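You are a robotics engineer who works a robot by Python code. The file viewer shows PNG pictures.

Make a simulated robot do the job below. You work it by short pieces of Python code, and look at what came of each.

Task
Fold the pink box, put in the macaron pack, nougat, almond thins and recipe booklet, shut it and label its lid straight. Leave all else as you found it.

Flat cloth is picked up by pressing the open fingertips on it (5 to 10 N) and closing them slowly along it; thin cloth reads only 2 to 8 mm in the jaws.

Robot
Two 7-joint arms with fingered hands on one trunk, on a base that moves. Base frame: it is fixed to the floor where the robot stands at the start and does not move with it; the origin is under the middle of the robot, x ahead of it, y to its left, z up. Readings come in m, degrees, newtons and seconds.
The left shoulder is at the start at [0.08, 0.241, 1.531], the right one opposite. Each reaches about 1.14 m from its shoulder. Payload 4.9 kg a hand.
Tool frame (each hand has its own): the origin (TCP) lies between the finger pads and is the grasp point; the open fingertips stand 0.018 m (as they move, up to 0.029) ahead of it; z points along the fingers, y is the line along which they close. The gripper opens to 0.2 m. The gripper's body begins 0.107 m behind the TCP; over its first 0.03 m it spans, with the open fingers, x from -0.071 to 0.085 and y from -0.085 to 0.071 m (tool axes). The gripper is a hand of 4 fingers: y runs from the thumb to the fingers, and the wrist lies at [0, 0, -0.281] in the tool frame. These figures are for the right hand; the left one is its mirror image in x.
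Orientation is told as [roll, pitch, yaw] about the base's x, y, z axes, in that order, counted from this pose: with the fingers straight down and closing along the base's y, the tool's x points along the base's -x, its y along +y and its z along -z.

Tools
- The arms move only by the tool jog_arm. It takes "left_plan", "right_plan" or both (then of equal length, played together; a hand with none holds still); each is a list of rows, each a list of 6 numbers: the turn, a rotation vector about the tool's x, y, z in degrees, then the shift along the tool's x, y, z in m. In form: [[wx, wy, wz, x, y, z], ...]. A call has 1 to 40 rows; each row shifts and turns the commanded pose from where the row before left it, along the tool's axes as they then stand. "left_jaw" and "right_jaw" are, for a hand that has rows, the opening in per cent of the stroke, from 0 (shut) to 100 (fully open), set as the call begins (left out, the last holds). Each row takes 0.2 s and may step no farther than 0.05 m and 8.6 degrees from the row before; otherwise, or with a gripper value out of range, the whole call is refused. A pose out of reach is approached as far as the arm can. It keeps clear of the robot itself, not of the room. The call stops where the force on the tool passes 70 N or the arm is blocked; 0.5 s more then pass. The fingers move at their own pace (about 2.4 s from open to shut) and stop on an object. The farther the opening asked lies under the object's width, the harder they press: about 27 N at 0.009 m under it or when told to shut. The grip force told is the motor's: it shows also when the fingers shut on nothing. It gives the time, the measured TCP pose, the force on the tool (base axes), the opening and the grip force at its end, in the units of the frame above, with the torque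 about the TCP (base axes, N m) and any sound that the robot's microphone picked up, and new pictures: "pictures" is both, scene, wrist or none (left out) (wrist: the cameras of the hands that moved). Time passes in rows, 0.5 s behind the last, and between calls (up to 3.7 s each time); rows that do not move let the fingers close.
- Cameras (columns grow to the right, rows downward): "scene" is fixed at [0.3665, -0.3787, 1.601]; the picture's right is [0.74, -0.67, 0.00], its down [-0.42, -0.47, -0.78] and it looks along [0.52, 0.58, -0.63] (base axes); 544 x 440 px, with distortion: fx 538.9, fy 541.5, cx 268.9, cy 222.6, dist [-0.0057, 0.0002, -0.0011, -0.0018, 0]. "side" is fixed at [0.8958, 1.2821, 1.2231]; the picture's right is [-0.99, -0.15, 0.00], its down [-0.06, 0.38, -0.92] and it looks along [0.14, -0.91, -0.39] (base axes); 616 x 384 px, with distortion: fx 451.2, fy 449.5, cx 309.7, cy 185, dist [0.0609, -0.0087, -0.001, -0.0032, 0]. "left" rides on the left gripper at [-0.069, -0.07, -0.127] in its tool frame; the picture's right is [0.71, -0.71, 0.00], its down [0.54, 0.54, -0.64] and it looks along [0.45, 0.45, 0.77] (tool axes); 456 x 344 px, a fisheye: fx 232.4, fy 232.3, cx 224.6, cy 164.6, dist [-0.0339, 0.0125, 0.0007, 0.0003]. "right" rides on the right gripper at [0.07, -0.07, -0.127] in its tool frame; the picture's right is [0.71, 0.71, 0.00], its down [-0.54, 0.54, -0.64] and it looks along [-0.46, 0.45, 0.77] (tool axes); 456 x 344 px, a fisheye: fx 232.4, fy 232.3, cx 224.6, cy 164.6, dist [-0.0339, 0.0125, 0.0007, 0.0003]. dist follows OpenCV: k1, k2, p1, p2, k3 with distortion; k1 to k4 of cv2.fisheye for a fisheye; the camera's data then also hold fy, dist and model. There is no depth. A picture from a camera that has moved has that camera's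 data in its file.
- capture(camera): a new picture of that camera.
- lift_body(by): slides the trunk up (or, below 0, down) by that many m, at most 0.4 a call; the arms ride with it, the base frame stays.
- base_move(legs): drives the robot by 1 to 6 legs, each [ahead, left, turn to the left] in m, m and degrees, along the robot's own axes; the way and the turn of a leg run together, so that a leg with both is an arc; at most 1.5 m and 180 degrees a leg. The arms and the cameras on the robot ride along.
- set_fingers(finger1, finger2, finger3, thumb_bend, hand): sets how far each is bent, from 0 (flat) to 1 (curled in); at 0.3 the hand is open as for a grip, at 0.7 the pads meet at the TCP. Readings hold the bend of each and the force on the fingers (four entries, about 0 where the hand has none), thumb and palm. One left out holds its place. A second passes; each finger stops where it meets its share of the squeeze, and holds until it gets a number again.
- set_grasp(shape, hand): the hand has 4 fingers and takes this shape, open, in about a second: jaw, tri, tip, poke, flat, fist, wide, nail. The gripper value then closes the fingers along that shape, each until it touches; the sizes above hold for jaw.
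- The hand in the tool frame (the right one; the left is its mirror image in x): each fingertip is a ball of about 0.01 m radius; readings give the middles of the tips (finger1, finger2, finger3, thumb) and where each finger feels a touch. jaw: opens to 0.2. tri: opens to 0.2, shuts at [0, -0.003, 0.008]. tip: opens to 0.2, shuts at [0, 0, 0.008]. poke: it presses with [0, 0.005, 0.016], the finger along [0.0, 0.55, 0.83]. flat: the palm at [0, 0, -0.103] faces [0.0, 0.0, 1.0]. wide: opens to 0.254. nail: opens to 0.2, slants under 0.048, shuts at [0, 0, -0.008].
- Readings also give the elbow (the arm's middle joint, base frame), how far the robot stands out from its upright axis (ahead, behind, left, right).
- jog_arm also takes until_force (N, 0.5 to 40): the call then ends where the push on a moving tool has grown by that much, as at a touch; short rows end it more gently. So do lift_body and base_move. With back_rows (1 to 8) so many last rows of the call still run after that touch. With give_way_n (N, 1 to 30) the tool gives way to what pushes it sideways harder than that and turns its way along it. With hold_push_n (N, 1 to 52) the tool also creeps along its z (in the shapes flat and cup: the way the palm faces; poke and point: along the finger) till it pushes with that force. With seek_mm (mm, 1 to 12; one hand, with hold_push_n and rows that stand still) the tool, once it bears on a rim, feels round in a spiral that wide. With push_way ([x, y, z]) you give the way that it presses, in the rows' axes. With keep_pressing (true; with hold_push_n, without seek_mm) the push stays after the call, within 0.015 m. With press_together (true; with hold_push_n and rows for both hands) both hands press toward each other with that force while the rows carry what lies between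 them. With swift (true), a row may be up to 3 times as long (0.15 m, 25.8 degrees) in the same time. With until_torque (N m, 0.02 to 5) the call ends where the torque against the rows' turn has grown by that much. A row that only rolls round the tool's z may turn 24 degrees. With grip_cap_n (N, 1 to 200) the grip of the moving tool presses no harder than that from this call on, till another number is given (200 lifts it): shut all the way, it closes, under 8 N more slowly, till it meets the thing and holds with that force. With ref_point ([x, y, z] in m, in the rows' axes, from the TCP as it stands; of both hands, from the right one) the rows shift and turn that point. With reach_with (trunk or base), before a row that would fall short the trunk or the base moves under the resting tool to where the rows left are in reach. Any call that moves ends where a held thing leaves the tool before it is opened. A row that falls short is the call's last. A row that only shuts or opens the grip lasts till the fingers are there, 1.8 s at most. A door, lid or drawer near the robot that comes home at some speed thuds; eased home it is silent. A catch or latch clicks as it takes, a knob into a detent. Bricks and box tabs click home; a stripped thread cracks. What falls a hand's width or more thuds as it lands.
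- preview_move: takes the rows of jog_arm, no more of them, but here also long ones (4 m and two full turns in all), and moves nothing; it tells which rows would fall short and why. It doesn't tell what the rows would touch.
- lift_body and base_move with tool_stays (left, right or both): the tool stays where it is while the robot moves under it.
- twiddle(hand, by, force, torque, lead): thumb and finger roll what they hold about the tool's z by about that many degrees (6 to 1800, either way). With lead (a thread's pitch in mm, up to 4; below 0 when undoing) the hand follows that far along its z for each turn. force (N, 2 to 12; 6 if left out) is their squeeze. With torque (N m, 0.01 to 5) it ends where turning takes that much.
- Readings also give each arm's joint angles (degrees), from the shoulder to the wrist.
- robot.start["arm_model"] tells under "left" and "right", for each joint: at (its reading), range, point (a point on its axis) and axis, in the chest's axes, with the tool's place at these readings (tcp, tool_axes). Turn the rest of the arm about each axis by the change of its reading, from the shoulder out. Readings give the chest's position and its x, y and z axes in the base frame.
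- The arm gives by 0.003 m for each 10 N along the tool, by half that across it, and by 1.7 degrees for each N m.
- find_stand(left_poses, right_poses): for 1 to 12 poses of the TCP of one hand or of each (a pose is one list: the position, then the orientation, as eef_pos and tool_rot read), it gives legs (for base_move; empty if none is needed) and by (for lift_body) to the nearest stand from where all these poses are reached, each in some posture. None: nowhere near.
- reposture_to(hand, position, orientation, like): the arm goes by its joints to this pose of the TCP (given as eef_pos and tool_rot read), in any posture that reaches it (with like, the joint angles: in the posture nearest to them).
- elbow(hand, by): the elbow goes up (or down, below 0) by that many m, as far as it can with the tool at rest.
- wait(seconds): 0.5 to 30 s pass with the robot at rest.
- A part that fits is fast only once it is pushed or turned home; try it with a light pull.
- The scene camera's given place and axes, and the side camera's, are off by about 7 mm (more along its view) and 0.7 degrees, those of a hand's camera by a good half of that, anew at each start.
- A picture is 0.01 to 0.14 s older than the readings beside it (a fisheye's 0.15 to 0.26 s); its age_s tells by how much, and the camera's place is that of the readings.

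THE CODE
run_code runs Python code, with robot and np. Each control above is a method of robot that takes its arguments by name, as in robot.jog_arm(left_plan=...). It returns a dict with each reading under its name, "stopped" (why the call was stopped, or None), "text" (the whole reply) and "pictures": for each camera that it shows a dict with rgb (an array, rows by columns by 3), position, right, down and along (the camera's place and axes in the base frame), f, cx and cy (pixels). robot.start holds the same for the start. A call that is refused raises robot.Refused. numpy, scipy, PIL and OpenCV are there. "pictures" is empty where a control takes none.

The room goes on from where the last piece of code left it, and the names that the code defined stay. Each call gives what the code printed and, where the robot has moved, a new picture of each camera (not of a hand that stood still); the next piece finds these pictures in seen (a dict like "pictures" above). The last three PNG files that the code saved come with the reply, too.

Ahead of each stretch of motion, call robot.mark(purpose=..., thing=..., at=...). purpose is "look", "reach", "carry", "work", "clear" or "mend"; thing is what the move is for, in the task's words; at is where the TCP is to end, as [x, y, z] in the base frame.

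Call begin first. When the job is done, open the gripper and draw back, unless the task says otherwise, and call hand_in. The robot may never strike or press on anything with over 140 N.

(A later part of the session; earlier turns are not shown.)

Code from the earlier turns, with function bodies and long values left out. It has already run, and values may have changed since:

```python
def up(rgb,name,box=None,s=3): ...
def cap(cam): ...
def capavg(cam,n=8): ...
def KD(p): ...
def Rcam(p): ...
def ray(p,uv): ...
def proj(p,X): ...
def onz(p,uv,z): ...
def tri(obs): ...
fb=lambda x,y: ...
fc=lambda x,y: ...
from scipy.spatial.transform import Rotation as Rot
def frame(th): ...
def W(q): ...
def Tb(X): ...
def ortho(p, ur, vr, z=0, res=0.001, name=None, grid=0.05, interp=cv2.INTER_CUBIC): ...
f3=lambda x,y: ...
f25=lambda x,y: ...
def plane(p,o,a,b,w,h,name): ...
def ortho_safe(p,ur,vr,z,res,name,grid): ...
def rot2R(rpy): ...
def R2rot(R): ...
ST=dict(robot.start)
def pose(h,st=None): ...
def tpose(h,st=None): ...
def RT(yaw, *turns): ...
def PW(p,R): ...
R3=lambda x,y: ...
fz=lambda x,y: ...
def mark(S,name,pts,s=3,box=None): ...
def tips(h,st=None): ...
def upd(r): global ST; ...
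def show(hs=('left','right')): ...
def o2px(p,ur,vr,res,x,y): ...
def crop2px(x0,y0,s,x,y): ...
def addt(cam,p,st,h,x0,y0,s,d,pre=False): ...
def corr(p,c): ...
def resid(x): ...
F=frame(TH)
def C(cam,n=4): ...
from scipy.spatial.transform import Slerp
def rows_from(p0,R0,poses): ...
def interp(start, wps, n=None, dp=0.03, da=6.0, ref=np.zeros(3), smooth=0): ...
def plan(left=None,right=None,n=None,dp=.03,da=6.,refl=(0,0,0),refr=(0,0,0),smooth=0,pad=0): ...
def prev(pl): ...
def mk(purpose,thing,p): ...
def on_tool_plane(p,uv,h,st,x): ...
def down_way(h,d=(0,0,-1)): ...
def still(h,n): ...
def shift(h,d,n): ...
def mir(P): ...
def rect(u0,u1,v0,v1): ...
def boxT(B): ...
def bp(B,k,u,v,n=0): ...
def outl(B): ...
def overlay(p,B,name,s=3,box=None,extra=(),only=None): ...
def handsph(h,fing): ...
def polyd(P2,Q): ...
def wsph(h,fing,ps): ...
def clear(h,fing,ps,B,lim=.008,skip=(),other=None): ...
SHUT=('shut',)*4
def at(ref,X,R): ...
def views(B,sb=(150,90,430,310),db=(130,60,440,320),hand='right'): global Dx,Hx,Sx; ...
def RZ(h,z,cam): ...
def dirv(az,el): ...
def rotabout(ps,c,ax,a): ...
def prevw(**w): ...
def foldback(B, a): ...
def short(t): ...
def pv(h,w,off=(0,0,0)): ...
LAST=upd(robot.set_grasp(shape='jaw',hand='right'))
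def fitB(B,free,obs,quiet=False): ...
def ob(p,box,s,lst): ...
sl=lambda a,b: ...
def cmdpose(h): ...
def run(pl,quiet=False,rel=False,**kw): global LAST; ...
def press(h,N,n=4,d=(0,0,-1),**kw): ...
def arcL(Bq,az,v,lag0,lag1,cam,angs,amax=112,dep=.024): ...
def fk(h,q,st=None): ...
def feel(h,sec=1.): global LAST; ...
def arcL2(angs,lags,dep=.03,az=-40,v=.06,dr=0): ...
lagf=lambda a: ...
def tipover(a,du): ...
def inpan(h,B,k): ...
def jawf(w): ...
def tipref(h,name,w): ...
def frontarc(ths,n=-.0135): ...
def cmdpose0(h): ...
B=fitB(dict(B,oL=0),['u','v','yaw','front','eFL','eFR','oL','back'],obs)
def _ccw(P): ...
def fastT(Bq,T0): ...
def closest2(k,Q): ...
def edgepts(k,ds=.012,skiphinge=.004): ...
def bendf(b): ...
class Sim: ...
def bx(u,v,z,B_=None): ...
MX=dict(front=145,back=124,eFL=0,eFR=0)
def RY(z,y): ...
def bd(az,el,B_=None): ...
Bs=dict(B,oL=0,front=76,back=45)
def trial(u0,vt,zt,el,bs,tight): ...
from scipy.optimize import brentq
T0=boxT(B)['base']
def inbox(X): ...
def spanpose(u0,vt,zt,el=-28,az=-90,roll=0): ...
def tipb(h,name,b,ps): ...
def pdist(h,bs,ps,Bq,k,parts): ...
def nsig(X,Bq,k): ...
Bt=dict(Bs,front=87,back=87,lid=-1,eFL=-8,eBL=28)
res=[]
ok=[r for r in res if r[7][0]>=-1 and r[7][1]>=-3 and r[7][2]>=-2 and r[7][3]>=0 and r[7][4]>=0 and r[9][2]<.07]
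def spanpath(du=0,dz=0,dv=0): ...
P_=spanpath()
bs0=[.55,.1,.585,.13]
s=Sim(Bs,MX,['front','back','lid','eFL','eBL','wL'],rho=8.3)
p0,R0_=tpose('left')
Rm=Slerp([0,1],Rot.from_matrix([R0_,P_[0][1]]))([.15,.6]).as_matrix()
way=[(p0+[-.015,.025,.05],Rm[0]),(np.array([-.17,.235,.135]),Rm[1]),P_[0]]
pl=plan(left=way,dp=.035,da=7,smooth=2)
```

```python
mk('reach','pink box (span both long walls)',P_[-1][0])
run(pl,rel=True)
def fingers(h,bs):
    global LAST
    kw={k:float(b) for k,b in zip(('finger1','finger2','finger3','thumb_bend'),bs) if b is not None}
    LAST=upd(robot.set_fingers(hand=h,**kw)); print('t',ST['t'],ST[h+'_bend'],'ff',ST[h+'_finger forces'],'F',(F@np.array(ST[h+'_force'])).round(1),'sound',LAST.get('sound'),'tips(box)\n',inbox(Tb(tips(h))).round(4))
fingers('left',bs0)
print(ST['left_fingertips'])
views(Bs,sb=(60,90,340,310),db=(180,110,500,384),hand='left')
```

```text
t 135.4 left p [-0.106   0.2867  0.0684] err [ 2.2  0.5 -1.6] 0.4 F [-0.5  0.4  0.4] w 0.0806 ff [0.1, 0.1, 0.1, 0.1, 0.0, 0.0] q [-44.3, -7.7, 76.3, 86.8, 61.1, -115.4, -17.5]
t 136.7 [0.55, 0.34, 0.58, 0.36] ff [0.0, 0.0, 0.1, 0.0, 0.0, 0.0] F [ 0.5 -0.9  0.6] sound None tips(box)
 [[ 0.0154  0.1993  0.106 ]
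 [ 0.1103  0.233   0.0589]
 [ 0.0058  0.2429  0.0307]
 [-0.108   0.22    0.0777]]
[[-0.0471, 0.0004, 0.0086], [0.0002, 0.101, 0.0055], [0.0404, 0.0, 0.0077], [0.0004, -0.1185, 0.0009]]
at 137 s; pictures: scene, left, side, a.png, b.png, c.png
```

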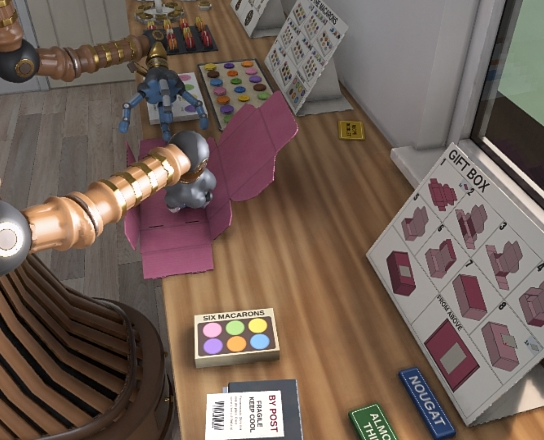

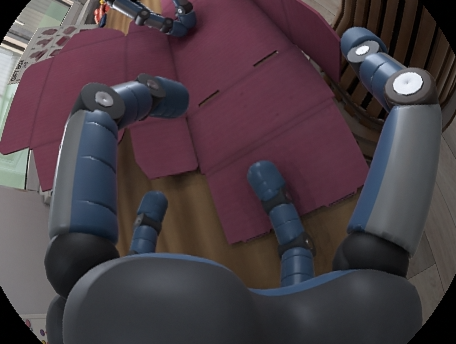

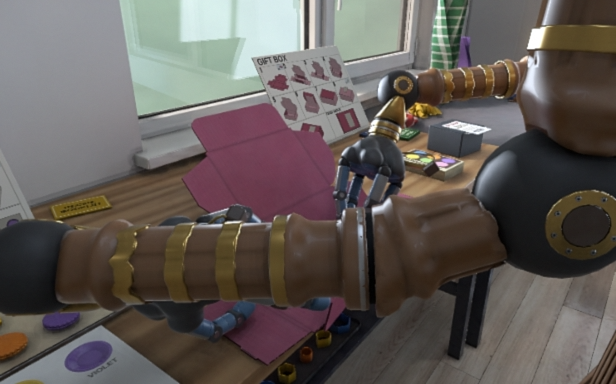

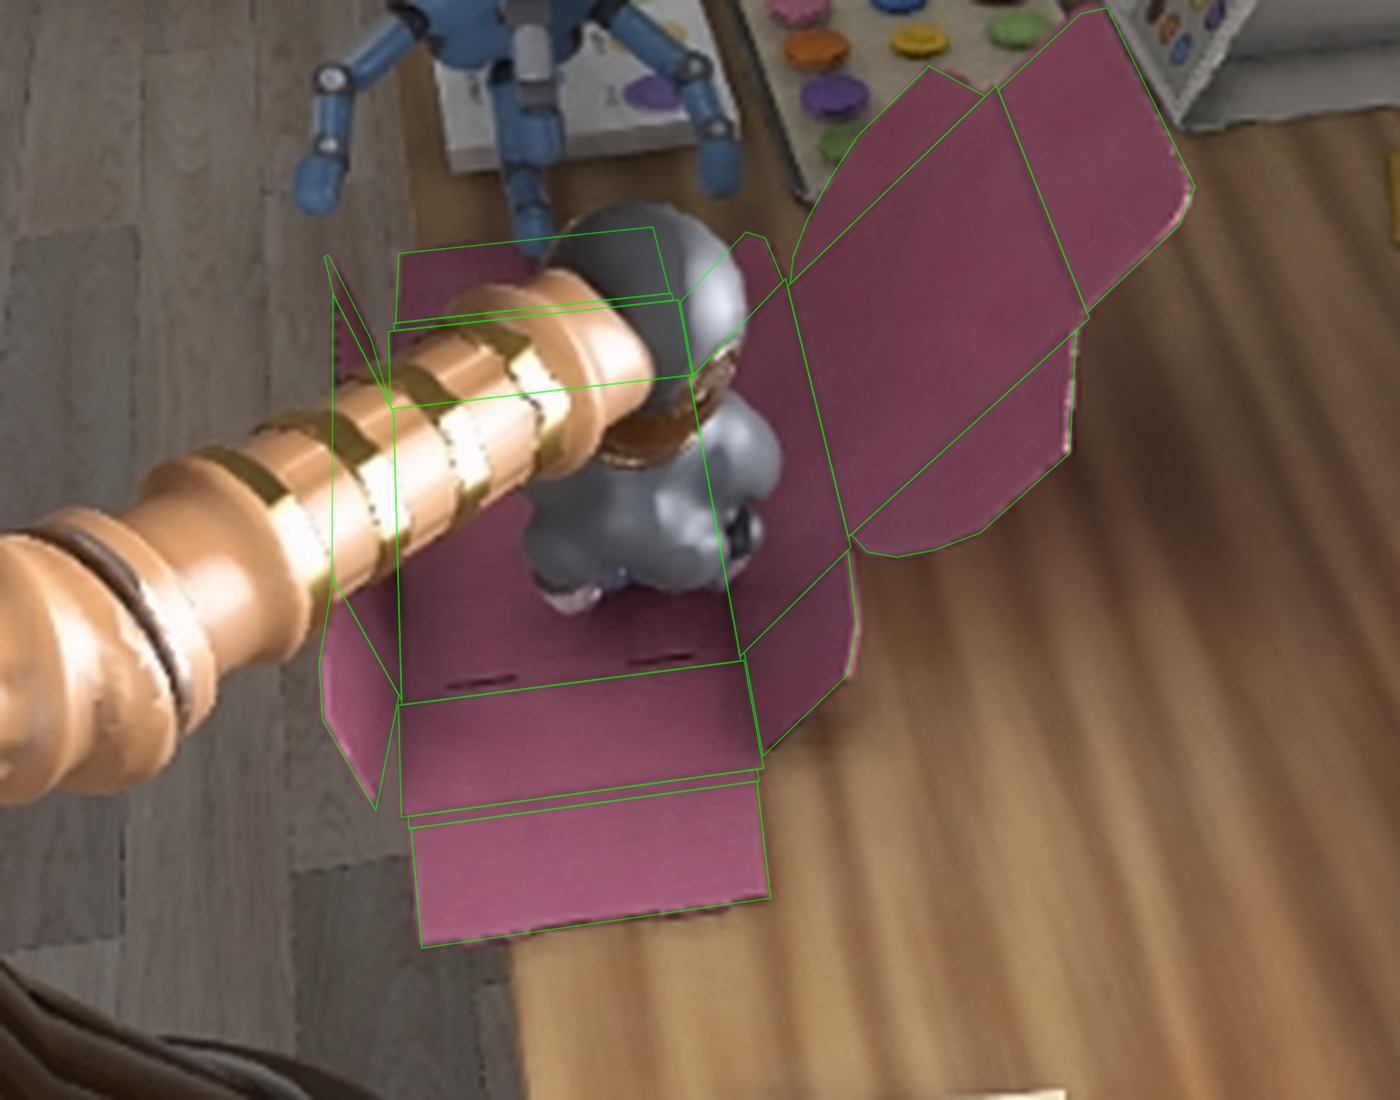

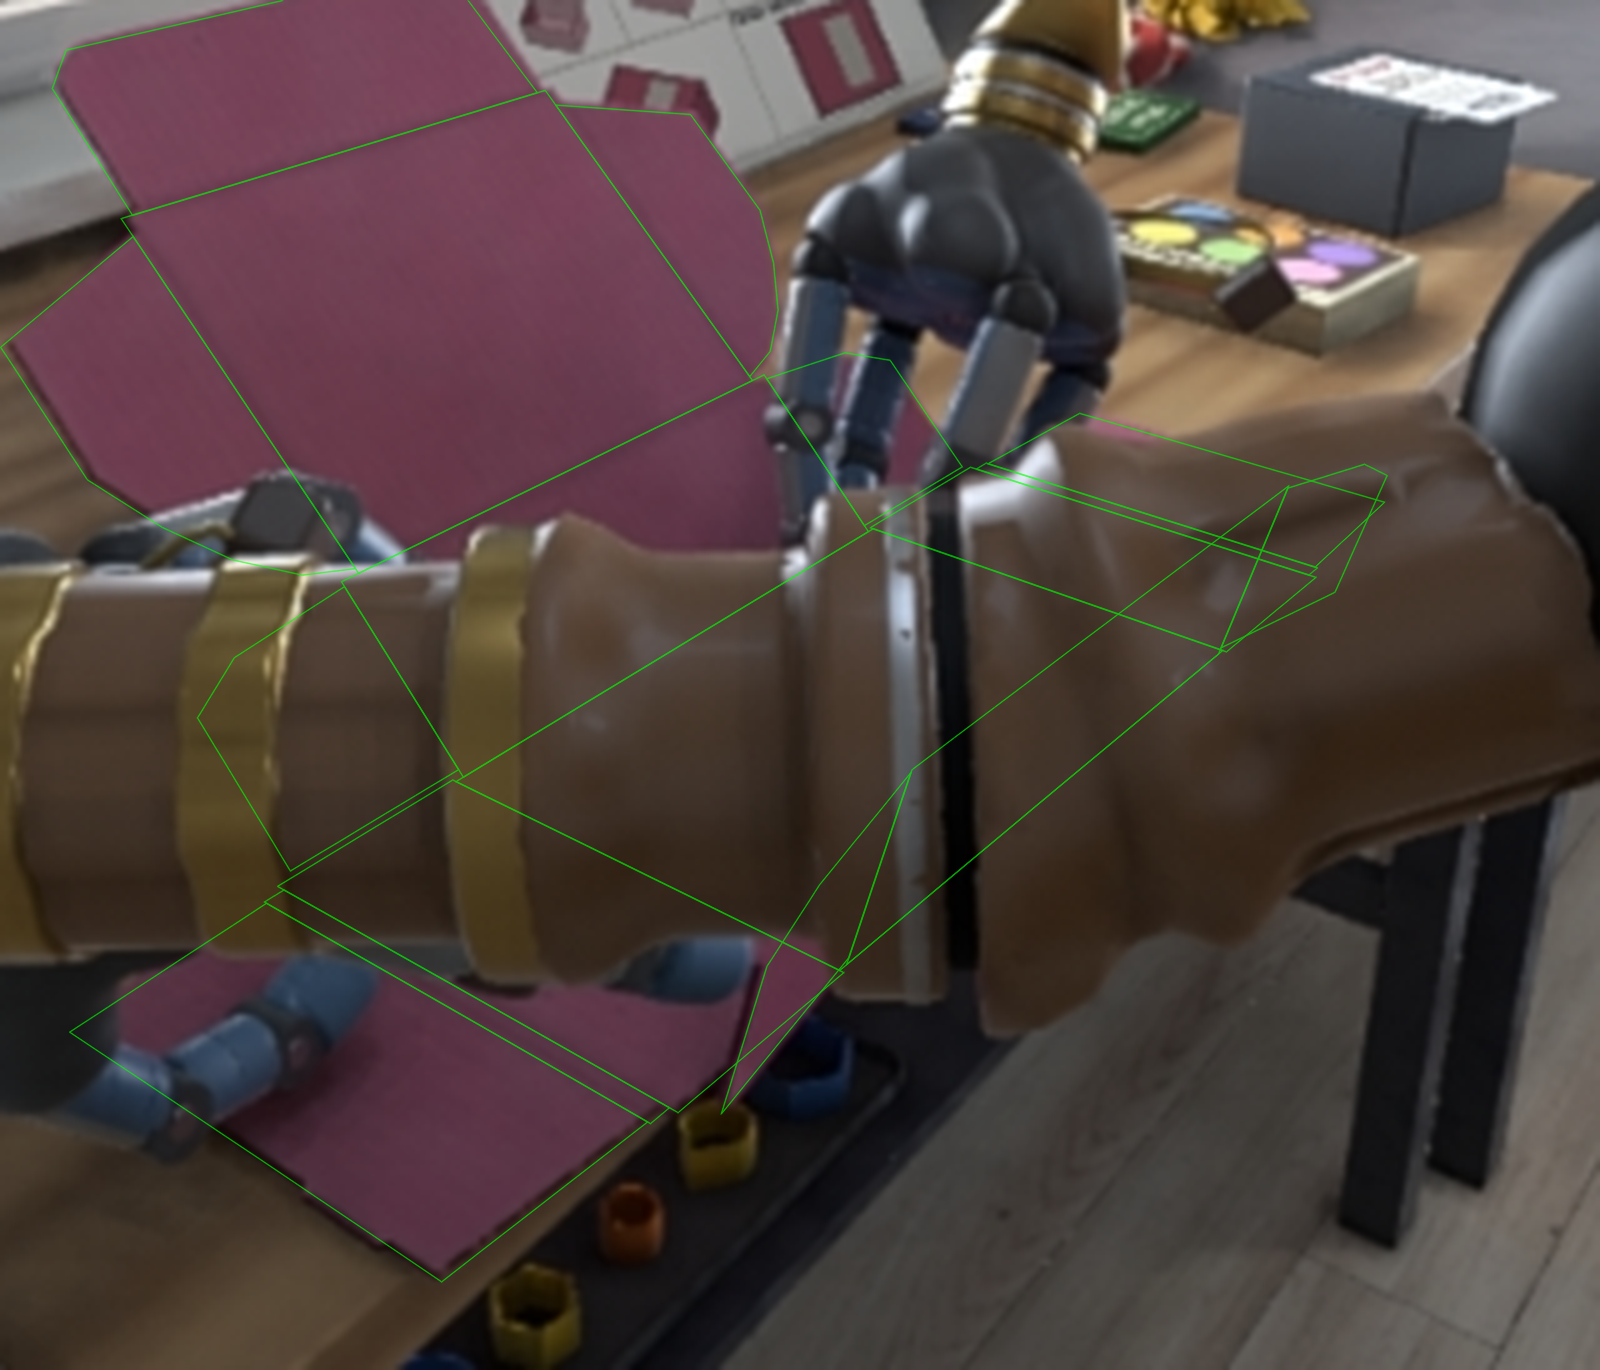

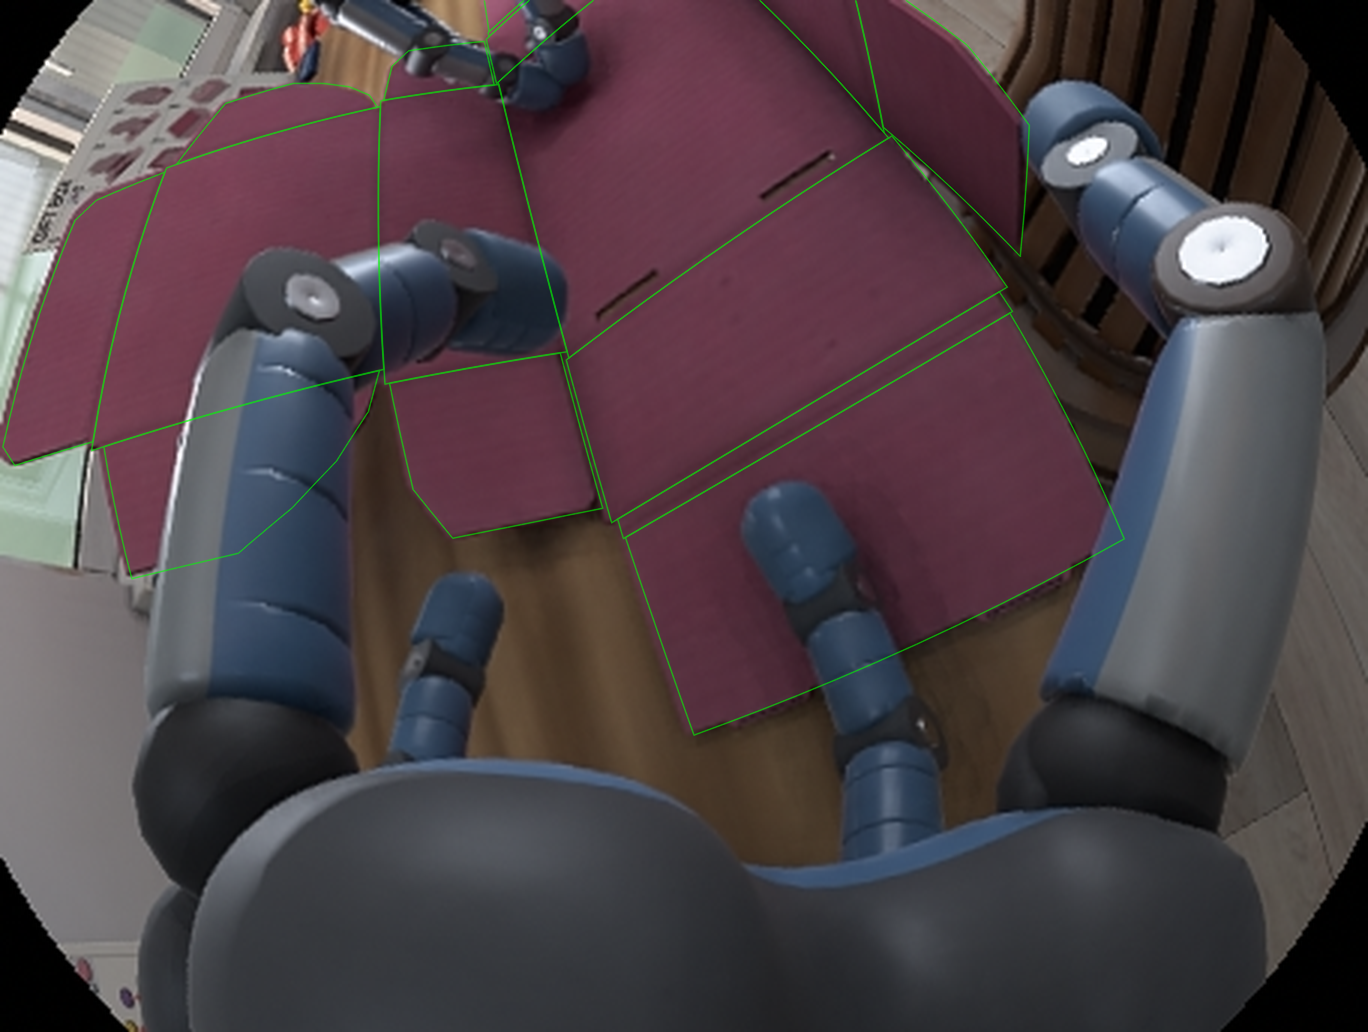

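```python
feel('left',.5); print(ST['left_bend'],ST['left_fingertips']); print(inbox(Tb(tips('left'))).round(4)); print([bendf(b)[3] for b in bs0])
print(prev({'left':P_[1:]}))
```

```text
t 137.2 F [-0.84 -0.35 -0.5 ] T [0.013 0.018 0.04 ] ff [0.1, 0.0, 0.0, 0.0, 0.1, 0.0]
[0.55, 0.2, 0.58, 0.33] [[-0.0471, 0.0004, 0.0086], [0.0, 0.1251, -0.003], [0.0404, 0.0, 0.0077], [-0.0003, -0.1271, -0.0024]]
[[ 0.0154  0.1993  0.106 ]
 [ 0.1341  0.2421  0.0615]
 [ 0.0058  0.2429  0.0307]
 [-0.1166  0.2219  0.0806]]
[array([0.0485, 0.0076]), array([ 0.133, -0.005]), array([0.0398, 0.0077]), array([ 0.1297, -0.0032])]
every row is in reach
left fingertips at the last pose, as now bent (base frame): [[0.949, 0.637, 0.888], [1.075, 0.63, 0.843], [0.958, 0.681, 0.813], [0.836, 0.71, 0.863]]
at 137 s; pictures: scene, left, side
```

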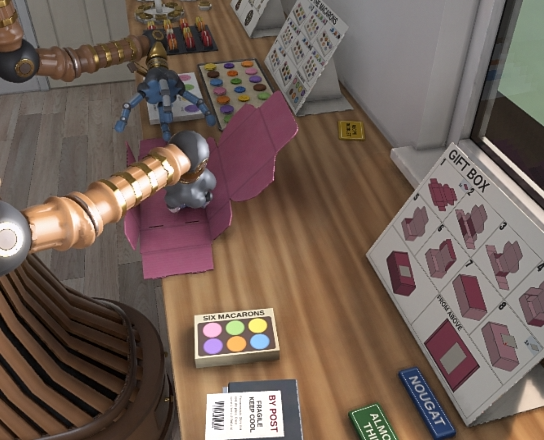

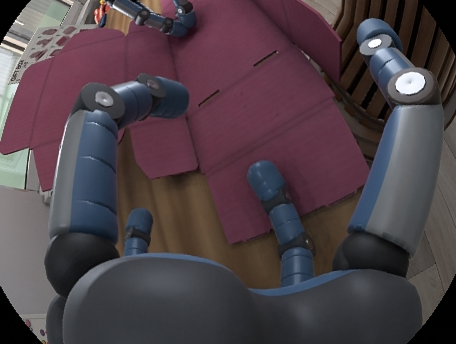

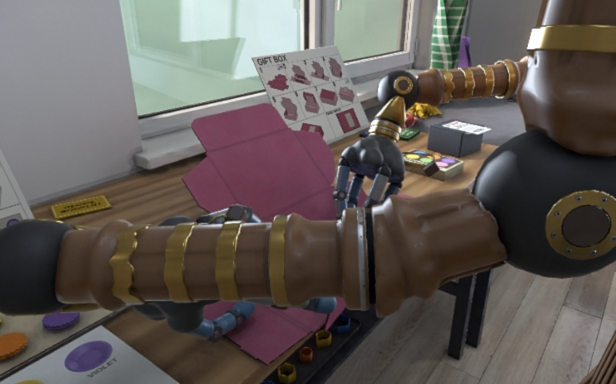

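```python
run(plan(left=P_[1:3],dp=.012,smooth=1),rel=True)
print(ST['left_bend'],ST['left_fingertips']); print(inbox(Tb(tips('left'))).round(4))
print(inpan('left',Bs,'eBL')[1],inpan('left',Bs,'eFL')[3])
Hx=C('left'); overlay(Hx,Bs,'c.png',3)
```

```text
t 138.5 left p [-0.1091  0.243   0.0589] err [ 3.  -1.4  2.9] 0.6 F [0.8 2.  5.3] w 0.1344 ff [0.0, 0.0, 5.9, 0.0, 0.0, 0.0] q [-42.7, -15.7, 61.6, 89.8, 70.1, -102.5, -11.5]
[0.55, 0.1, 0.59, 0.14] [[-0.0471, 0.0004, 0.0086], [-0.0003, 0.1395, -0.0098], [0.0382, 0.0012, 0.0082], [0.0003, -0.141, -0.0092]]
[[ 0.017   0.1547  0.0949]
 [ 0.1487  0.2074  0.0532]
 [ 0.0078  0.1979  0.0219]
 [-0.1296  0.1802  0.0744]]
[ 0.165   0.2074 -0.0128] [-0.1621  0.1841 -0.0231]
at 138 s; pictures: scene, left, side, c.png
```

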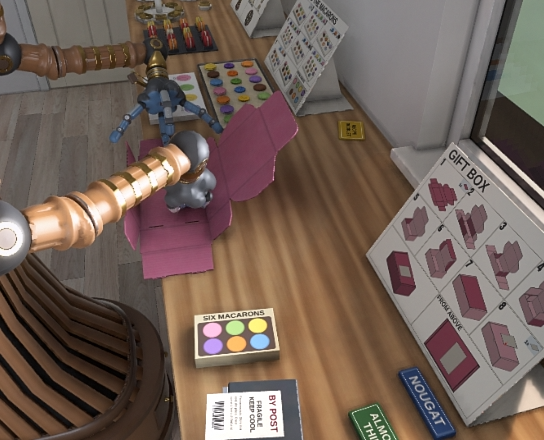

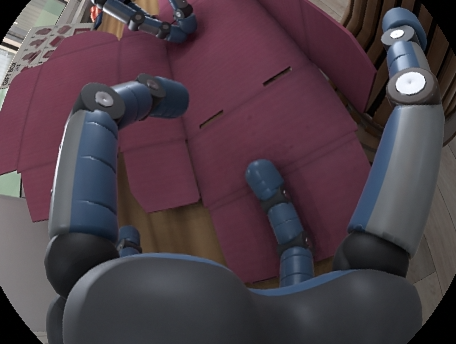

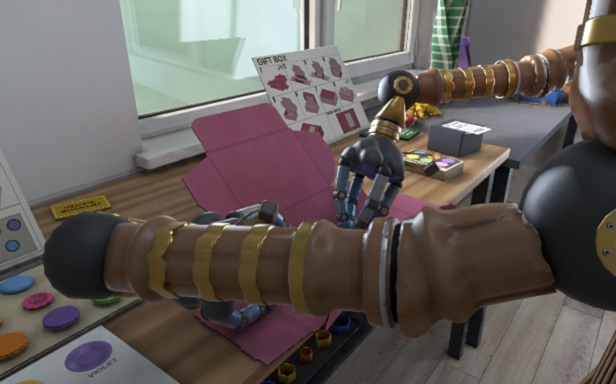

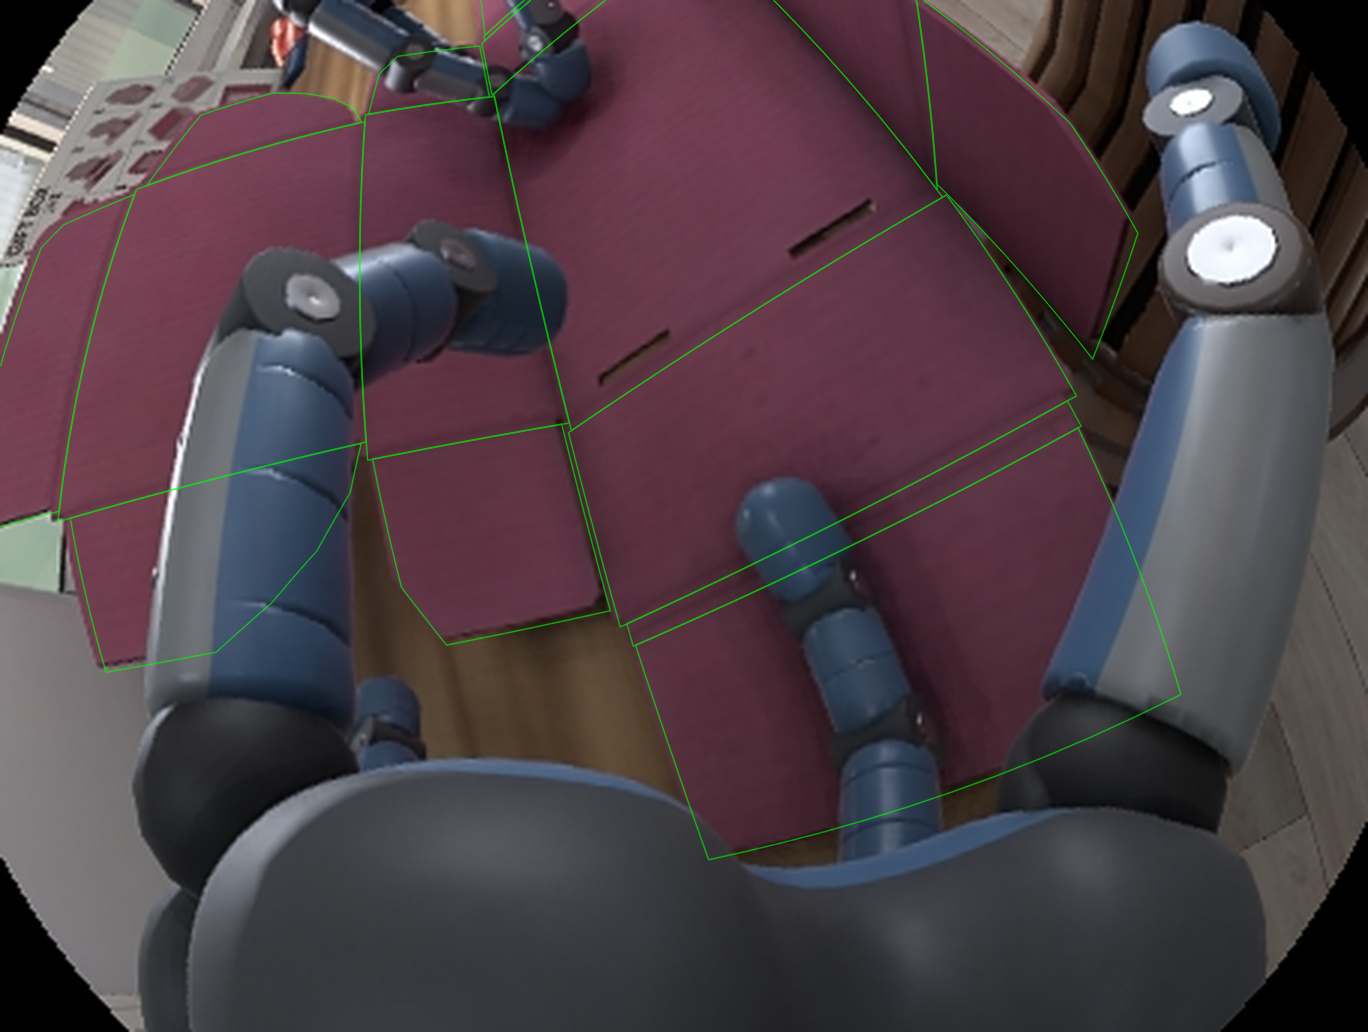

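```python
p,R=tpose('left'); print(ST['left_touch']); t=np.array(ST['left_touch'][2]); print(inbox(p+R@t)); print(bendf(.585))
up(C('side')['rgb'],'a.png',(170,260,330,384),8); up(C('scene')['rgb'],'b.png',(100,60,240,160),8)
```

```text
[None, None, [0.0671, 0.0014, -0.0049], None]
[0.004  0.2237 0.0038]
[[ 0.058  -0.105 ]
 [ 0.0567 -0.0496]
 [ 0.0462 -0.0149]
 [ 0.0398  0.0077]]
at 138 s; pictures: a.png, b.png
```

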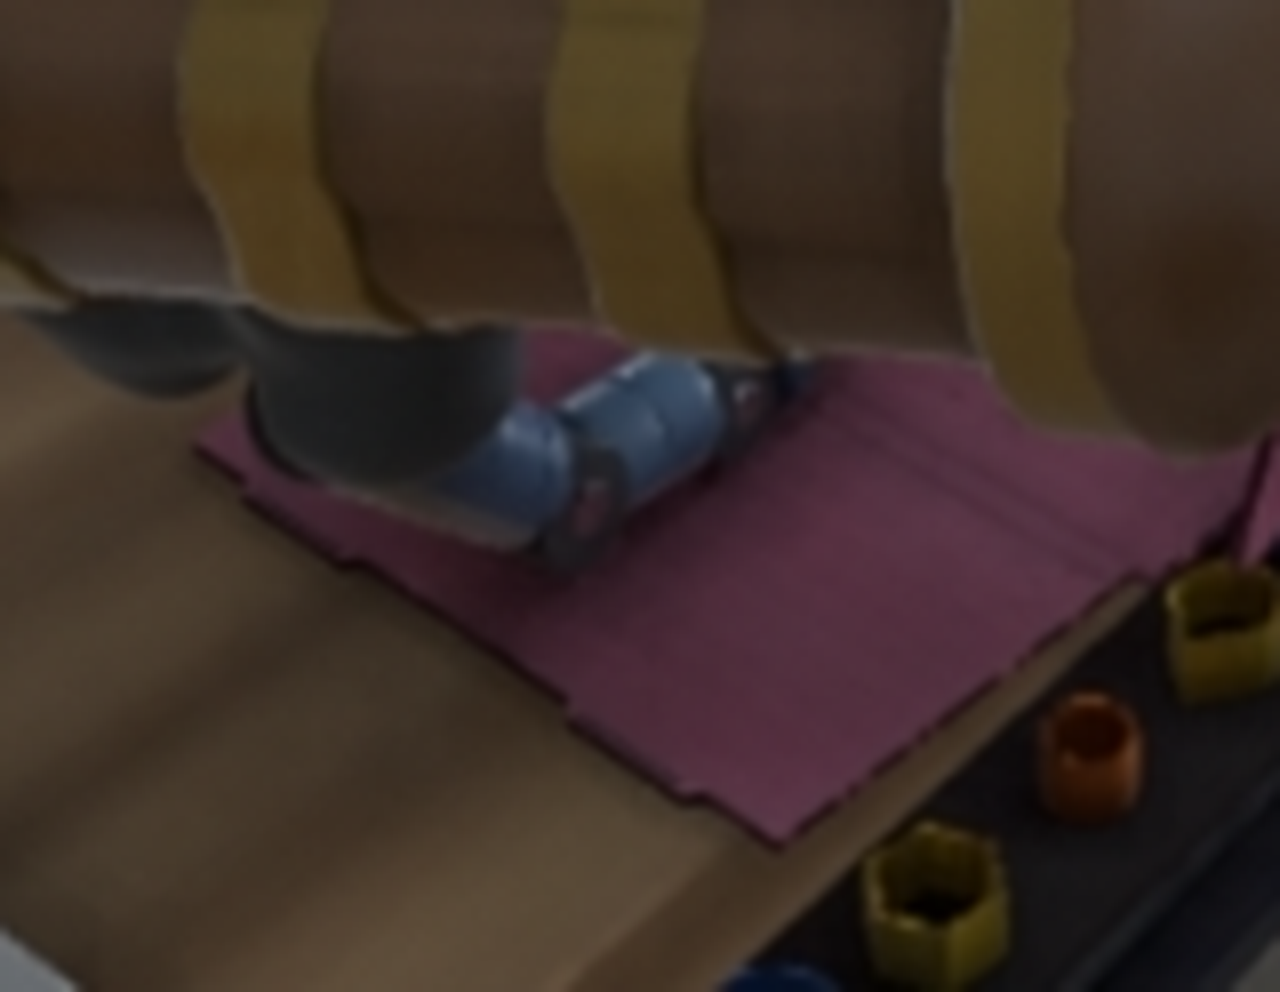

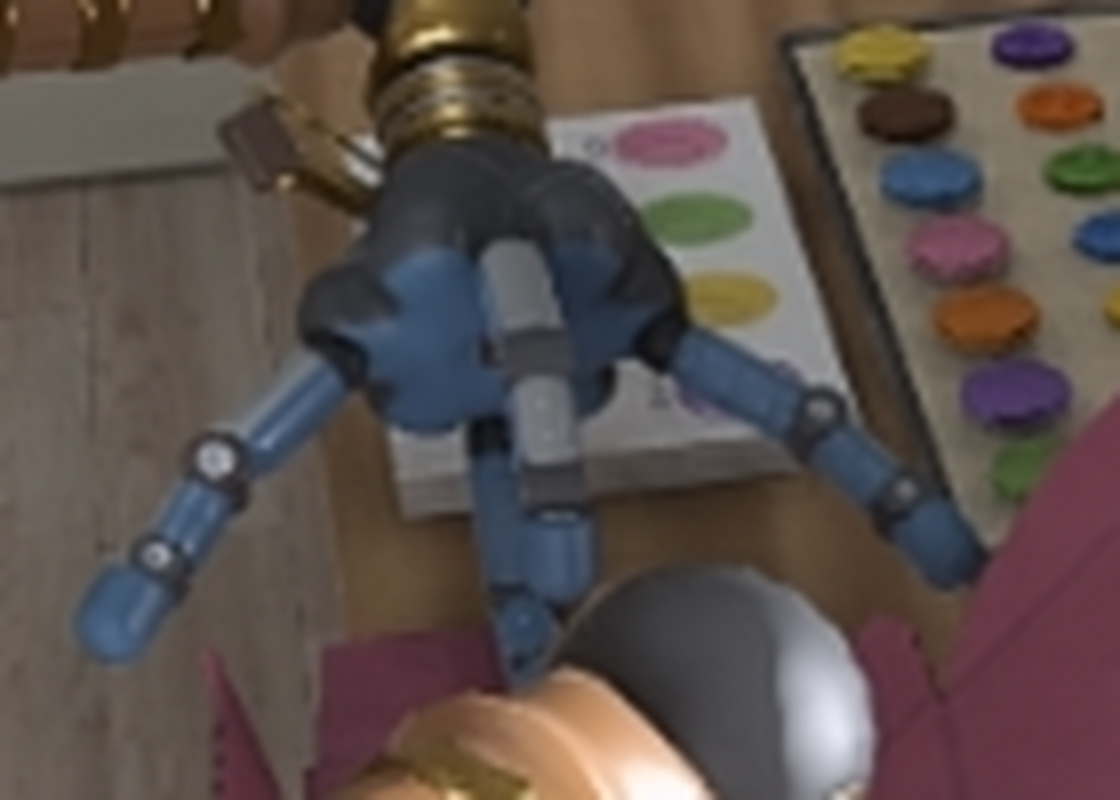

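```python
LK=np.array([.0605,.040,.025])
def fingIK(tip):
    b=np.array([.058,-.105]); d=np.array(tip)-b; D=np.linalg.norm(d)
    ch=lambda q:np.cumsum(LK[:,None]*np.c_[np.sin([0,-q,-1.41*q]),np.cos([0,-q,-1.41*q])],0)
    q=0 if D>=LK.sum()-1e-5 else brentq(lambda q:np.linalg.norm(ch(q)[-1])-D,0,1.6)
    c=ch(q); a=np.arctan2(*d)-np.arctan2(*c[-1]); c=c@np.array([[np.cos(a),-np.sin(a)],[np.sin(a),np.cos(a)]]); return np.vstack([b,b+c])
from functools import lru_cache
@lru_cache(None)
def _bf(b): return fingIK([np.interp(b,[0,.1,.3,.7,.8],[.146,.1395,.11,.0105,-.0145]),np.interp(b,[0,.1,.3,.7,.8],[-.016,-.0098,.0075,.008,-.003])])
def bendf(b): return _bf(round(float(b),4))
def jawf(w): return bendf(.7-w/.5)
SHUT=(bendf(.7),)*4
print(bendf(.585),bendf(.7),bendf(.3),bendf(.4))
def lowest(h,bs,ps,f):
    X,r,N=wsph(h,[bendf(b) for b in bs],ps); i=np.where(np.char.startswith(N,f))[0]; j=i[np.argmin(X[i,2])]; return X[j]
Bl=dict(Bs,front=76,back=68,lid=-1)
res=[]
for el in(-36,-42,-48):
 for roll in(0,6,12):
  for az in(-90,-80,-72):
   for u0 in(-.012,0,.012):
    for vt in(.06,.07,.08,.09):
     for zt in(.036,.044):
      ps=spanpose(u0,vt,zt,el,az,roll)
      try:
        so=lambda n,Bq,k:brentq(lambda b:nsig(tipb('left',n,b,ps),Bq,k)+.0125,0,.69,xtol=1e-3)
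        bt,b2,b2l=so('th',Bt,'front'),so('f2',Bt,'back'),so('f2',Bl,'back'); b3=brentq(lambda b:lowest('left',[.55,.3,b,.3],ps,'f3')[2]-.0145,.3,.7,xtol=1e-3)
      except Exception: continue
      bs=[.55,b2,b3,bt]; bl=[.55,b2l,b3,.2]
      c=[pdist('left',bs,ps,Bt,'eFL',['th0','th1','th2']),pdist('left',bs,ps,Bt,'front',['th0','th1']),pdist('left',bs,ps,Bt,'back',['f20','f21']),pdist('left',bs,ps,Bt,'wL',['f20','f21','body','f10']),pdist('left',bs,ps,Bt,'lid',['f20','f21']),pdist('left',bl,ps,Bl,'back',['f20','f21']),pdist('left',bl,ps,Bl,'wL',['f20','f21'])]
      res.append((el,roll,az,u0,vt,zt,np.round(bs+[b2l],2),np.round(np.array(c)*1000),inbox(lowest('left',bs,ps,'f3')).round(3),inbox(tipb('left','th',bt,ps)).round(3),inbox(tipb('left','f2',b2,ps)).round(3)))
ok=[r for r in res if r[7][0]>=0 and r[7][1]>=-1 and r[7][2]>=-1 and r[7][3]>=3 and r[7][4]>=2 and r[7][5]>=-3 and r[7][6]>0 and r[9][2]<.068 and r[10][2]>.028]
ok.sort(key=lambda r:r[8][1])
print(len(res),len(ok))
for r in ok[:22]: print(*r)
```

```text
[[ 0.058  -0.105 ]
 [ 0.0735 -0.0465]
 [ 0.056  -0.0105]
 [ 0.0391  0.0079]] [[ 0.058  -0.105 ]
 [ 0.0471 -0.0455]
 [ 0.0265 -0.0112]
 [ 0.0105  0.008 ]] [[ 0.058  -0.105 ]
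 [ 0.0918 -0.0548]
 [ 0.1046 -0.0169]
 [ 0.11    0.0075]] [[ 0.058  -0.105 ]
 [ 0.0938 -0.0562]
 [ 0.0926 -0.0162]
 [ 0.0851  0.0076]]
648 80
-42 12 -72 -0.012 0.07 0.044 [0.55 0.26 0.58 0.38 0.13] [31. 10.  2. 17. 24. 15. 24.] [-0.026  0.094  0.014] [-0.094  0.034  0.055] [0.093 0.12  0.033]
-48 12 -72 -0.012 0.07 0.044 [0.55 0.26 0.56 0.38 0.12] [37.  9.  0. 11. 19. 13. 18.] [-0.028  0.099  0.014] [-0.094  0.034  0.053] [0.093 0.12  0.036]
-48 6 -72 -0.012 0.08 0.036 [0.55 0.28 0.61 0.39 0.16] [23. 10.  3. 15. 23. 14. 21.] [-0.022  0.102  0.014] [-0.093  0.049  0.04 ] [0.093 0.122 0.032]
-48 6 -72 0 0.08 0.036 [0.55 0.34 0.61 0.34 0.28] [18.  5.  2.  9. 22.  3. 21.] [-0.01   0.102  0.014] [-0.093  0.045  0.041] [0.093 0.116 0.032]
-48 0 -72 0 0.08 0.036 [0.55 0.35 0.61 0.35 0.28] [14.  6. -1.  3. 15. -2. 14.] [-0.007  0.103  0.015] [-0.093  0.05   0.036] [0.093 0.11  0.036]
-42 12 -72 -0.012 0.08 0.044 [0.55 0.26 0.58 0.38 0.13] [28. 10. 12. 23. 31. 25. 28.] [-0.026  0.104  0.014] [-0.094  0.044  0.055] [0.093 0.13  0.033]
-42 12 -72 0 0.08 0.044 [0.55 0.33 0.58 0.33 0.25] [23.  4.  8. 18. 28. 13. 25.] [-0.014  0.104  0.014] [-0.094  0.038  0.056] [0.093 0.122 0.032]
-36 12 -72 -0.012 0.07 0.044 [0.55 0.26 0.61 0.38 0.14] [25. 10.  4. 24. 29. 15. 29.] [-0.034  0.109  0.014] [-0.094  0.034  0.057] [0.093 0.12  0.031]
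-36 12 -72 0 0.07 0.044 [0.55 0.33 0.61 0.33 0.26] [20.  5. -1. 20. 25.  3. 27.] [-0.022  0.109  0.014] [-0.094  0.029  0.058] [0.093 0.111 0.03 ]
-36 12 -72 0.012 0.07 0.044 [0.55 0.38 0.61 0.26 0.33] [20. -1.  1. 17. 24. -2. 22.] [-0.01   0.109  0.014] [-0.094  0.027  0.062] [0.093 0.106 0.032]
-48 12 -72 -0.012 0.08 0.044 [0.55 0.26 0.56 0.38 0.12] [33.  9. 10. 16. 27. 23. 23.] [-0.028  0.109  0.014] [-0.094  0.044  0.053] [0.093 0.13  0.036]
-48 12 -72 0 0.08 0.044 [0.55 0.33 0.56 0.33 0.24] [29.  4.  6. 10. 24. 12. 20.] [-0.016  0.109  0.014] [-0.094  0.039  0.054] [0.093 0.122 0.035]
-48 6 -72 -0.012 0.08 0.044 [0.55 0.28 0.56 0.39 0.12] [29. 10.  3. 10. 19. 17. 14.] [-0.025  0.11   0.015] [-0.094  0.049  0.048] [0.093 0.122 0.04 ]
-48 6 -72 0 0.08 0.044 [0.55 0.34 0.56 0.34 0.25] [25.  5.  2.  4. 17.  6. 13.] [-0.013  0.11   0.015] [-0.094  0.044  0.049] [0.093 0.116 0.04 ]
-48 6 -72 -0.012 0.09 0.036 [0.55 0.28 0.61 0.39 0.16] [20. 10. 13. 21. 31. 24. 26.] [-0.022  0.112  0.014] [-0.093  0.059  0.04 ] [0.093 0.132 0.032]
-48 6 -72 0 0.09 0.036 [0.55 0.34 0.61 0.34 0.28] [14.  5. 11. 15. 30. 13. 24.] [-0.01   0.112  0.014] [-0.093  0.055  0.041] [0.093 0.126 0.032]
-48 0 -72 -0.012 0.09 0.036 [0.55 0.3  0.61 0.4  0.16] [18. 11.  6. 14. 24. 18. 18.] [-0.019  0.113  0.015] [-0.093  0.064  0.036] [0.093 0.125 0.037]
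-48 0 -72 0 0.09 0.036 [0.55 0.35 0.61 0.35 0.28] [11.  6.  7.  8. 23.  8. 17.] [-0.007  0.113  0.015] [-0.093  0.06   0.036] [0.093 0.12  0.036]
-48 6 -80 -0.012 0.09 0.036 [0.55 0.31 0.61 0.41 0.22] [16. 10. -1. 10. 20.  4. 17.] [-0.018  0.113  0.014] [-0.093  0.072  0.04 ] [0.093 0.114 0.031]
-48 6 -80 0 0.09 0.036 [0.55 0.36 0.61 0.36 0.31] [ 9.  5.  2.  5. 20. -2. 16.] [-0.006  0.113  0.014] [-0.093  0.069  0.041] [0.093 0.112 0.032]
-42 12 -72 -0.012 0.09 0.044 [0.55 0.26 0.58 0.38 0.13] [26. 10. 22. 28. 39. 34. 34.] [-0.026  0.114  0.014] [-0.094  0.054  0.055] [0.093 0.14  0.033]
-42 12 -72 0 0.09 0.044 [0.55 0.33 0.58 0.33 0.25] [20.  4. 17. 24. 36. 23. 30.] [-0.014  0.114  0.014] [-0.094  0.048  0.056] [0.093 0.132 0.032]
at 138 s; pictures: none, as the robot has not moved
```

```python
def spanz(u0,vt,el,az,roll,gap,b3=.585):
    ps=spanpose(u0,vt,.05,el,az,roll); z=lowest('left',[.55,.3,b3,.3],ps,'f3')[2]; return (ps[0]+[0,0,.0147+gap-z],ps[1])
def spanpath(du=0,dv=0):
    return [spanz(u+du,v+dv,el,az,ro,g) for u,v,el,az,ro,g in[(.006,.172,-32,-88,10,.003),(.004,.158,-34,-87,12,.003),(.003,.14,-36,-85,12,.003),(.002,.12,-39,-82,11,.003),(.002,.10,-42,-79,10,.003),(.003,.085,-44,-77,9,.003),(.004,.075,-44,-76,8,.002),(.004,.075,-44,-76,8,0)]]
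bs0=[.55,.1,.585,.1]
for du,dv in((0,0),(-.004,0),(.004,-.004)):
    s=Sim(Bs,MX,['front','back','lid','eFL','eBL','wL'],rho=8.3); P_=spanpath(du,dv)
    s.go([{'left':(bs0,ps)} for ps in [tpose('left')]+P_],fixed=[('right',([.7]*4,tpose('right')))],every=1 if du==0 else 4)
    print(clear('left',[bendf(b) for b in bs0],P_[-1],s.B,.006,other=('right',SHUT,tpose('right'))),inbox(lowest('left',bs0,P_[-1],'f3')))
    s.Xp=None; s.go([{'left':(b,P_[-1])} for b in(bs0,[.55,.28,.585,.2],[.55,.35,.585,.33])]); print(inbox(tipb('left','f2',.35,P_[-1])),inbox(tipb('left','th',.33,P_[-1])))
P_=spanpath(); print(prev({'left':P_}))
```

```text
0 front=75 back=44 lid=-2 eFL=-0 eBL=-0 wL=-0 |  | F [0. 0. 0.]
1 front=75 back=44 lid=-2 eFL=-0 eBL=-0 wL=-0 |  | F [0. 0. 0.]
2 front=75 back=44 lid=-2 eFL=-0 eBL=-0 wL=-0 |  | F [0. 0. 0.]
3 front=75 back=57 lid=-2 eFL=-0 eBL=4 wL=-0 | Lf21>eBL:5.9 | F [3.  3.8 4.2]
4 front=75 back=68 lid=-1 eFL=-0 eBL=9 wL=-0 | Lf21>eBL:2.7 | F [1.3 2.  1.6]
5 front=75 back=74 lid=-1 eFL=-0 eBL=17 wL=-0 | Lf21>eBL:1.9 Rbody>wR:0.2 | F [1.1 1.4 0.8]
6 front=75 back=75 lid=-2 eFL=-0 eBL=25 wL=-0 | Lf20>eBL:1.7 Lf21>eBL:1.7 Rbody>wR:0.4 | F [1.2 2.1 2.8]
7 front=75 back=75 lid=-2 eFL=-0 eBL=33 wL=-0 | Lf20>eBL:2.0 Lf21>eBL:2.0 Rbody>wR:0.5 | F [1.1 2.6 3.3]
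8 front=75 back=75 lid=-3 eFL=-0 eBL=36 wL=-0 | Lf20>eBL:2.3 Lf21>eBL:2.3 Rbody>wR:1.0 | F [1.5 1.8 4.2]
['f31-base(in) 2', 'f32-base(in) 1', 'th1-front(out) 5', 'f20-eBL(out) -0', 'f21-eBL(out) -0', 'f31-oL(in) 2', 'f32-oL(in) 2', 'f31-table 4', 'f32-table 3'] [-0.0064  0.1004  0.0147]
0 front=75 back=78 lid=-1 eFL=-0 eBL=29 wL=-0 | Lf20>eBL:0.8 Lf21>eBL:0.8 | F [1.  1.2 0.8]
1 front=75 back=85 lid=-0 eFL=-0 eBL=29 wL=-0 | Lth1>front:0.0 Lf20>eBL:1.0 Lf21>eBL:1.0 | F [1.1 1.4 1. ]
2 front=87 back=87 lid=-0 eFL=-0 eBL=26 wL=-0 | Lth2>front:0.8 Lf21>eBL:1.4 | F [ 0.4  0.6 -0. ]
[0.0965 0.1054 0.0358] [-0.0933  0.0437  0.0503]
0 front=75 back=44 lid=-2 eFL=-0 eBL=-0 wL=-0 |  | F [0. 0. 0.]
4 front=75 back=71 lid=-1 eFL=-0 eBL=11 wL=-0 | Lf21>eBL:1.9 | F [1.1 1.5 0.9]
8 front=75 back=75 lid=-3 eFL=-0 eBL=42 wL=-0 | Lf20>eBL:1.8 Lf21>eBL:1.8 Rbody>wR:0.7 | F [1.2 1.7 3.1]
['f31-base(in) 2', 'f32-base(in) 1', 'f20-eBL(out) -0', 'f21-eBL(out) -0', 'f31-oL(in) 2', 'f32-oL(in) 2', 'f31-table 4', 'f32-table 3'] [-0.0104  0.1004  0.0147]
0 front=75 back=78 lid=-1 eFL=-0 eBL=36 wL=-0 | Lf20>eBL:0.9 Lf21>eBL:0.9 | F [1.  1.4 0.7]
1 front=75 back=87 lid=-0 eFL=-0 eBL=34 wL=-0 | Lf21>eBL:2.0 | F [1.3 1.7 0. ]
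2 front=83 back=90 lid=0 eFL=-0 eBL=24 wL=0 | Lth2>front:0.5 Lf22>back:0.5 Lf21>eBL:1.4 Lf22>eBL:0.4 | F [1.5 1.4 0.2]
[0.0925 0.1054 0.0358] [-0.0973  0.0437  0.0503]
0 front=75 back=44 lid=-2 eFL=-0 eBL=-0 wL=-0 |  | F [0. 0. 0.]
4 front=75 back=67 lid=-1 eFL=-0 eBL=8 wL=-0 | Lf21>eBL:1.9 | F [1.1 1.5 1. ]
8 front=75 back=75 lid=-4 eFL=-0 eBL=33 wL=-0 | Lf20>eBL:3.2 Lf21>eBL:3.2 Rbody>wR:1.2 | F [2.  2.1 6. ]
['f31-base(in) 2', 'f32-base(in) 1', 'th1-front(out) 2', 'th2-front(out) 5', 'f20-eBL(out) -0', 'f21-eBL(out) -0', 'f20-wL(in) 5', 'f21-wL(in) 2', 'f31-oL(in) 2', 'f32-oL(in) 2', 'f31-table 4', 'f32-table 3'] [-0.0024  0.0964  0.0147]
0 front=75 back=78 lid=-1 eFL=-0 eBL=25 wL=-0 | Lf20>eBL:0.9 Lf21>eBL:0.9 | F [1.1 1.2 0.9]
1 front=79 back=86 lid=-0 eFL=-0 eBL=24 wL=-0 | Lth1>front:0.4 Lf20>eBL:0.9 Lf21>eBL:0.9 | F [1.  1.3 1.3]
2 front=92 back=86 lid=-0 eFL=0 eBL=22 wL=-0 | Lth2>front:1.1 Lf21>eBL:1.3 Lf20>wL:0.1 | F [0.  0.4 0.1]
[0.1005 0.1014 0.0358] [-0.0893  0.0397  0.0503]
every row is in reach
left fingertips at the last pose, as now bent (base frame): [[0.955, 0.617, 0.874], [1.099, 0.63, 0.843], [0.965, 0.675, 0.813], [0.826, 0.693, 0.863]]
at 138 s; pictures: scene, side
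```

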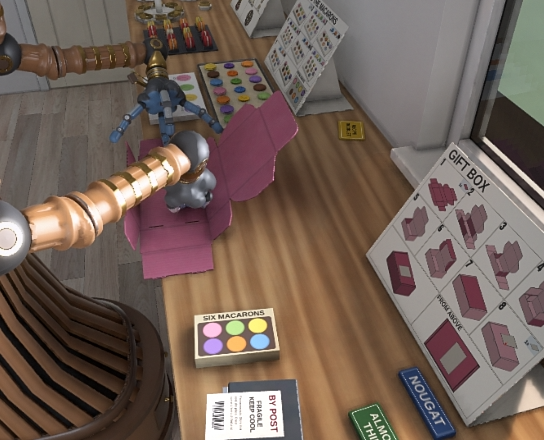

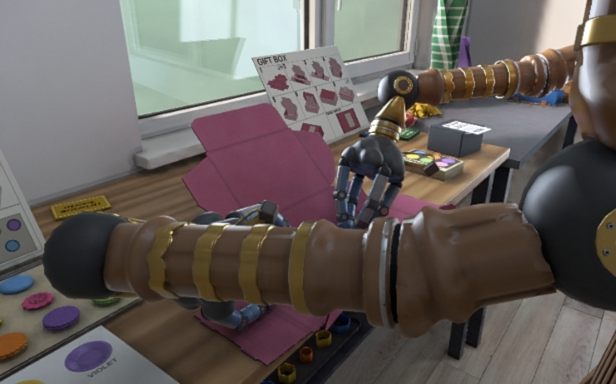

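```python
P_=spanpath(-.002,0)
mk('work','pink box (raise the back wall)',P_[-1][0])
run(plan(left=P_[:-1],dp=.012,da=3,smooth=1),until_force=14)
print(ST['left_touch']); print(inbox(Tb(tips('left'))).round(4))
views(dict(Bs,back=75,eBL=35),sb=(60,40,340,290),db=(180,60,500,384),hand='left')
```

```text
t 143.3 left p [-0.1255  0.1399  0.0494] err [-1.9  1.5 -0.7] 0.5 F [1.7 1.6 0.2] w 0.1344 ff [0.1, 2.2, 0.0, 0.0, 0.0, 0.1] q [-33.4, -27.9, 31.1, 109.5, 60.0, -75.2, 13.4]
[None, [0.0048, 0.1063, -0.0508], None, None]
[[ 0.0131  0.046   0.0774]
 [ 0.1273  0.1309  0.0458]
 [-0.0106  0.102   0.0145]
 [-0.1367  0.0448  0.0659]]
at 143 s; pictures: scene, left, side, a.png, b.png, c.png
```

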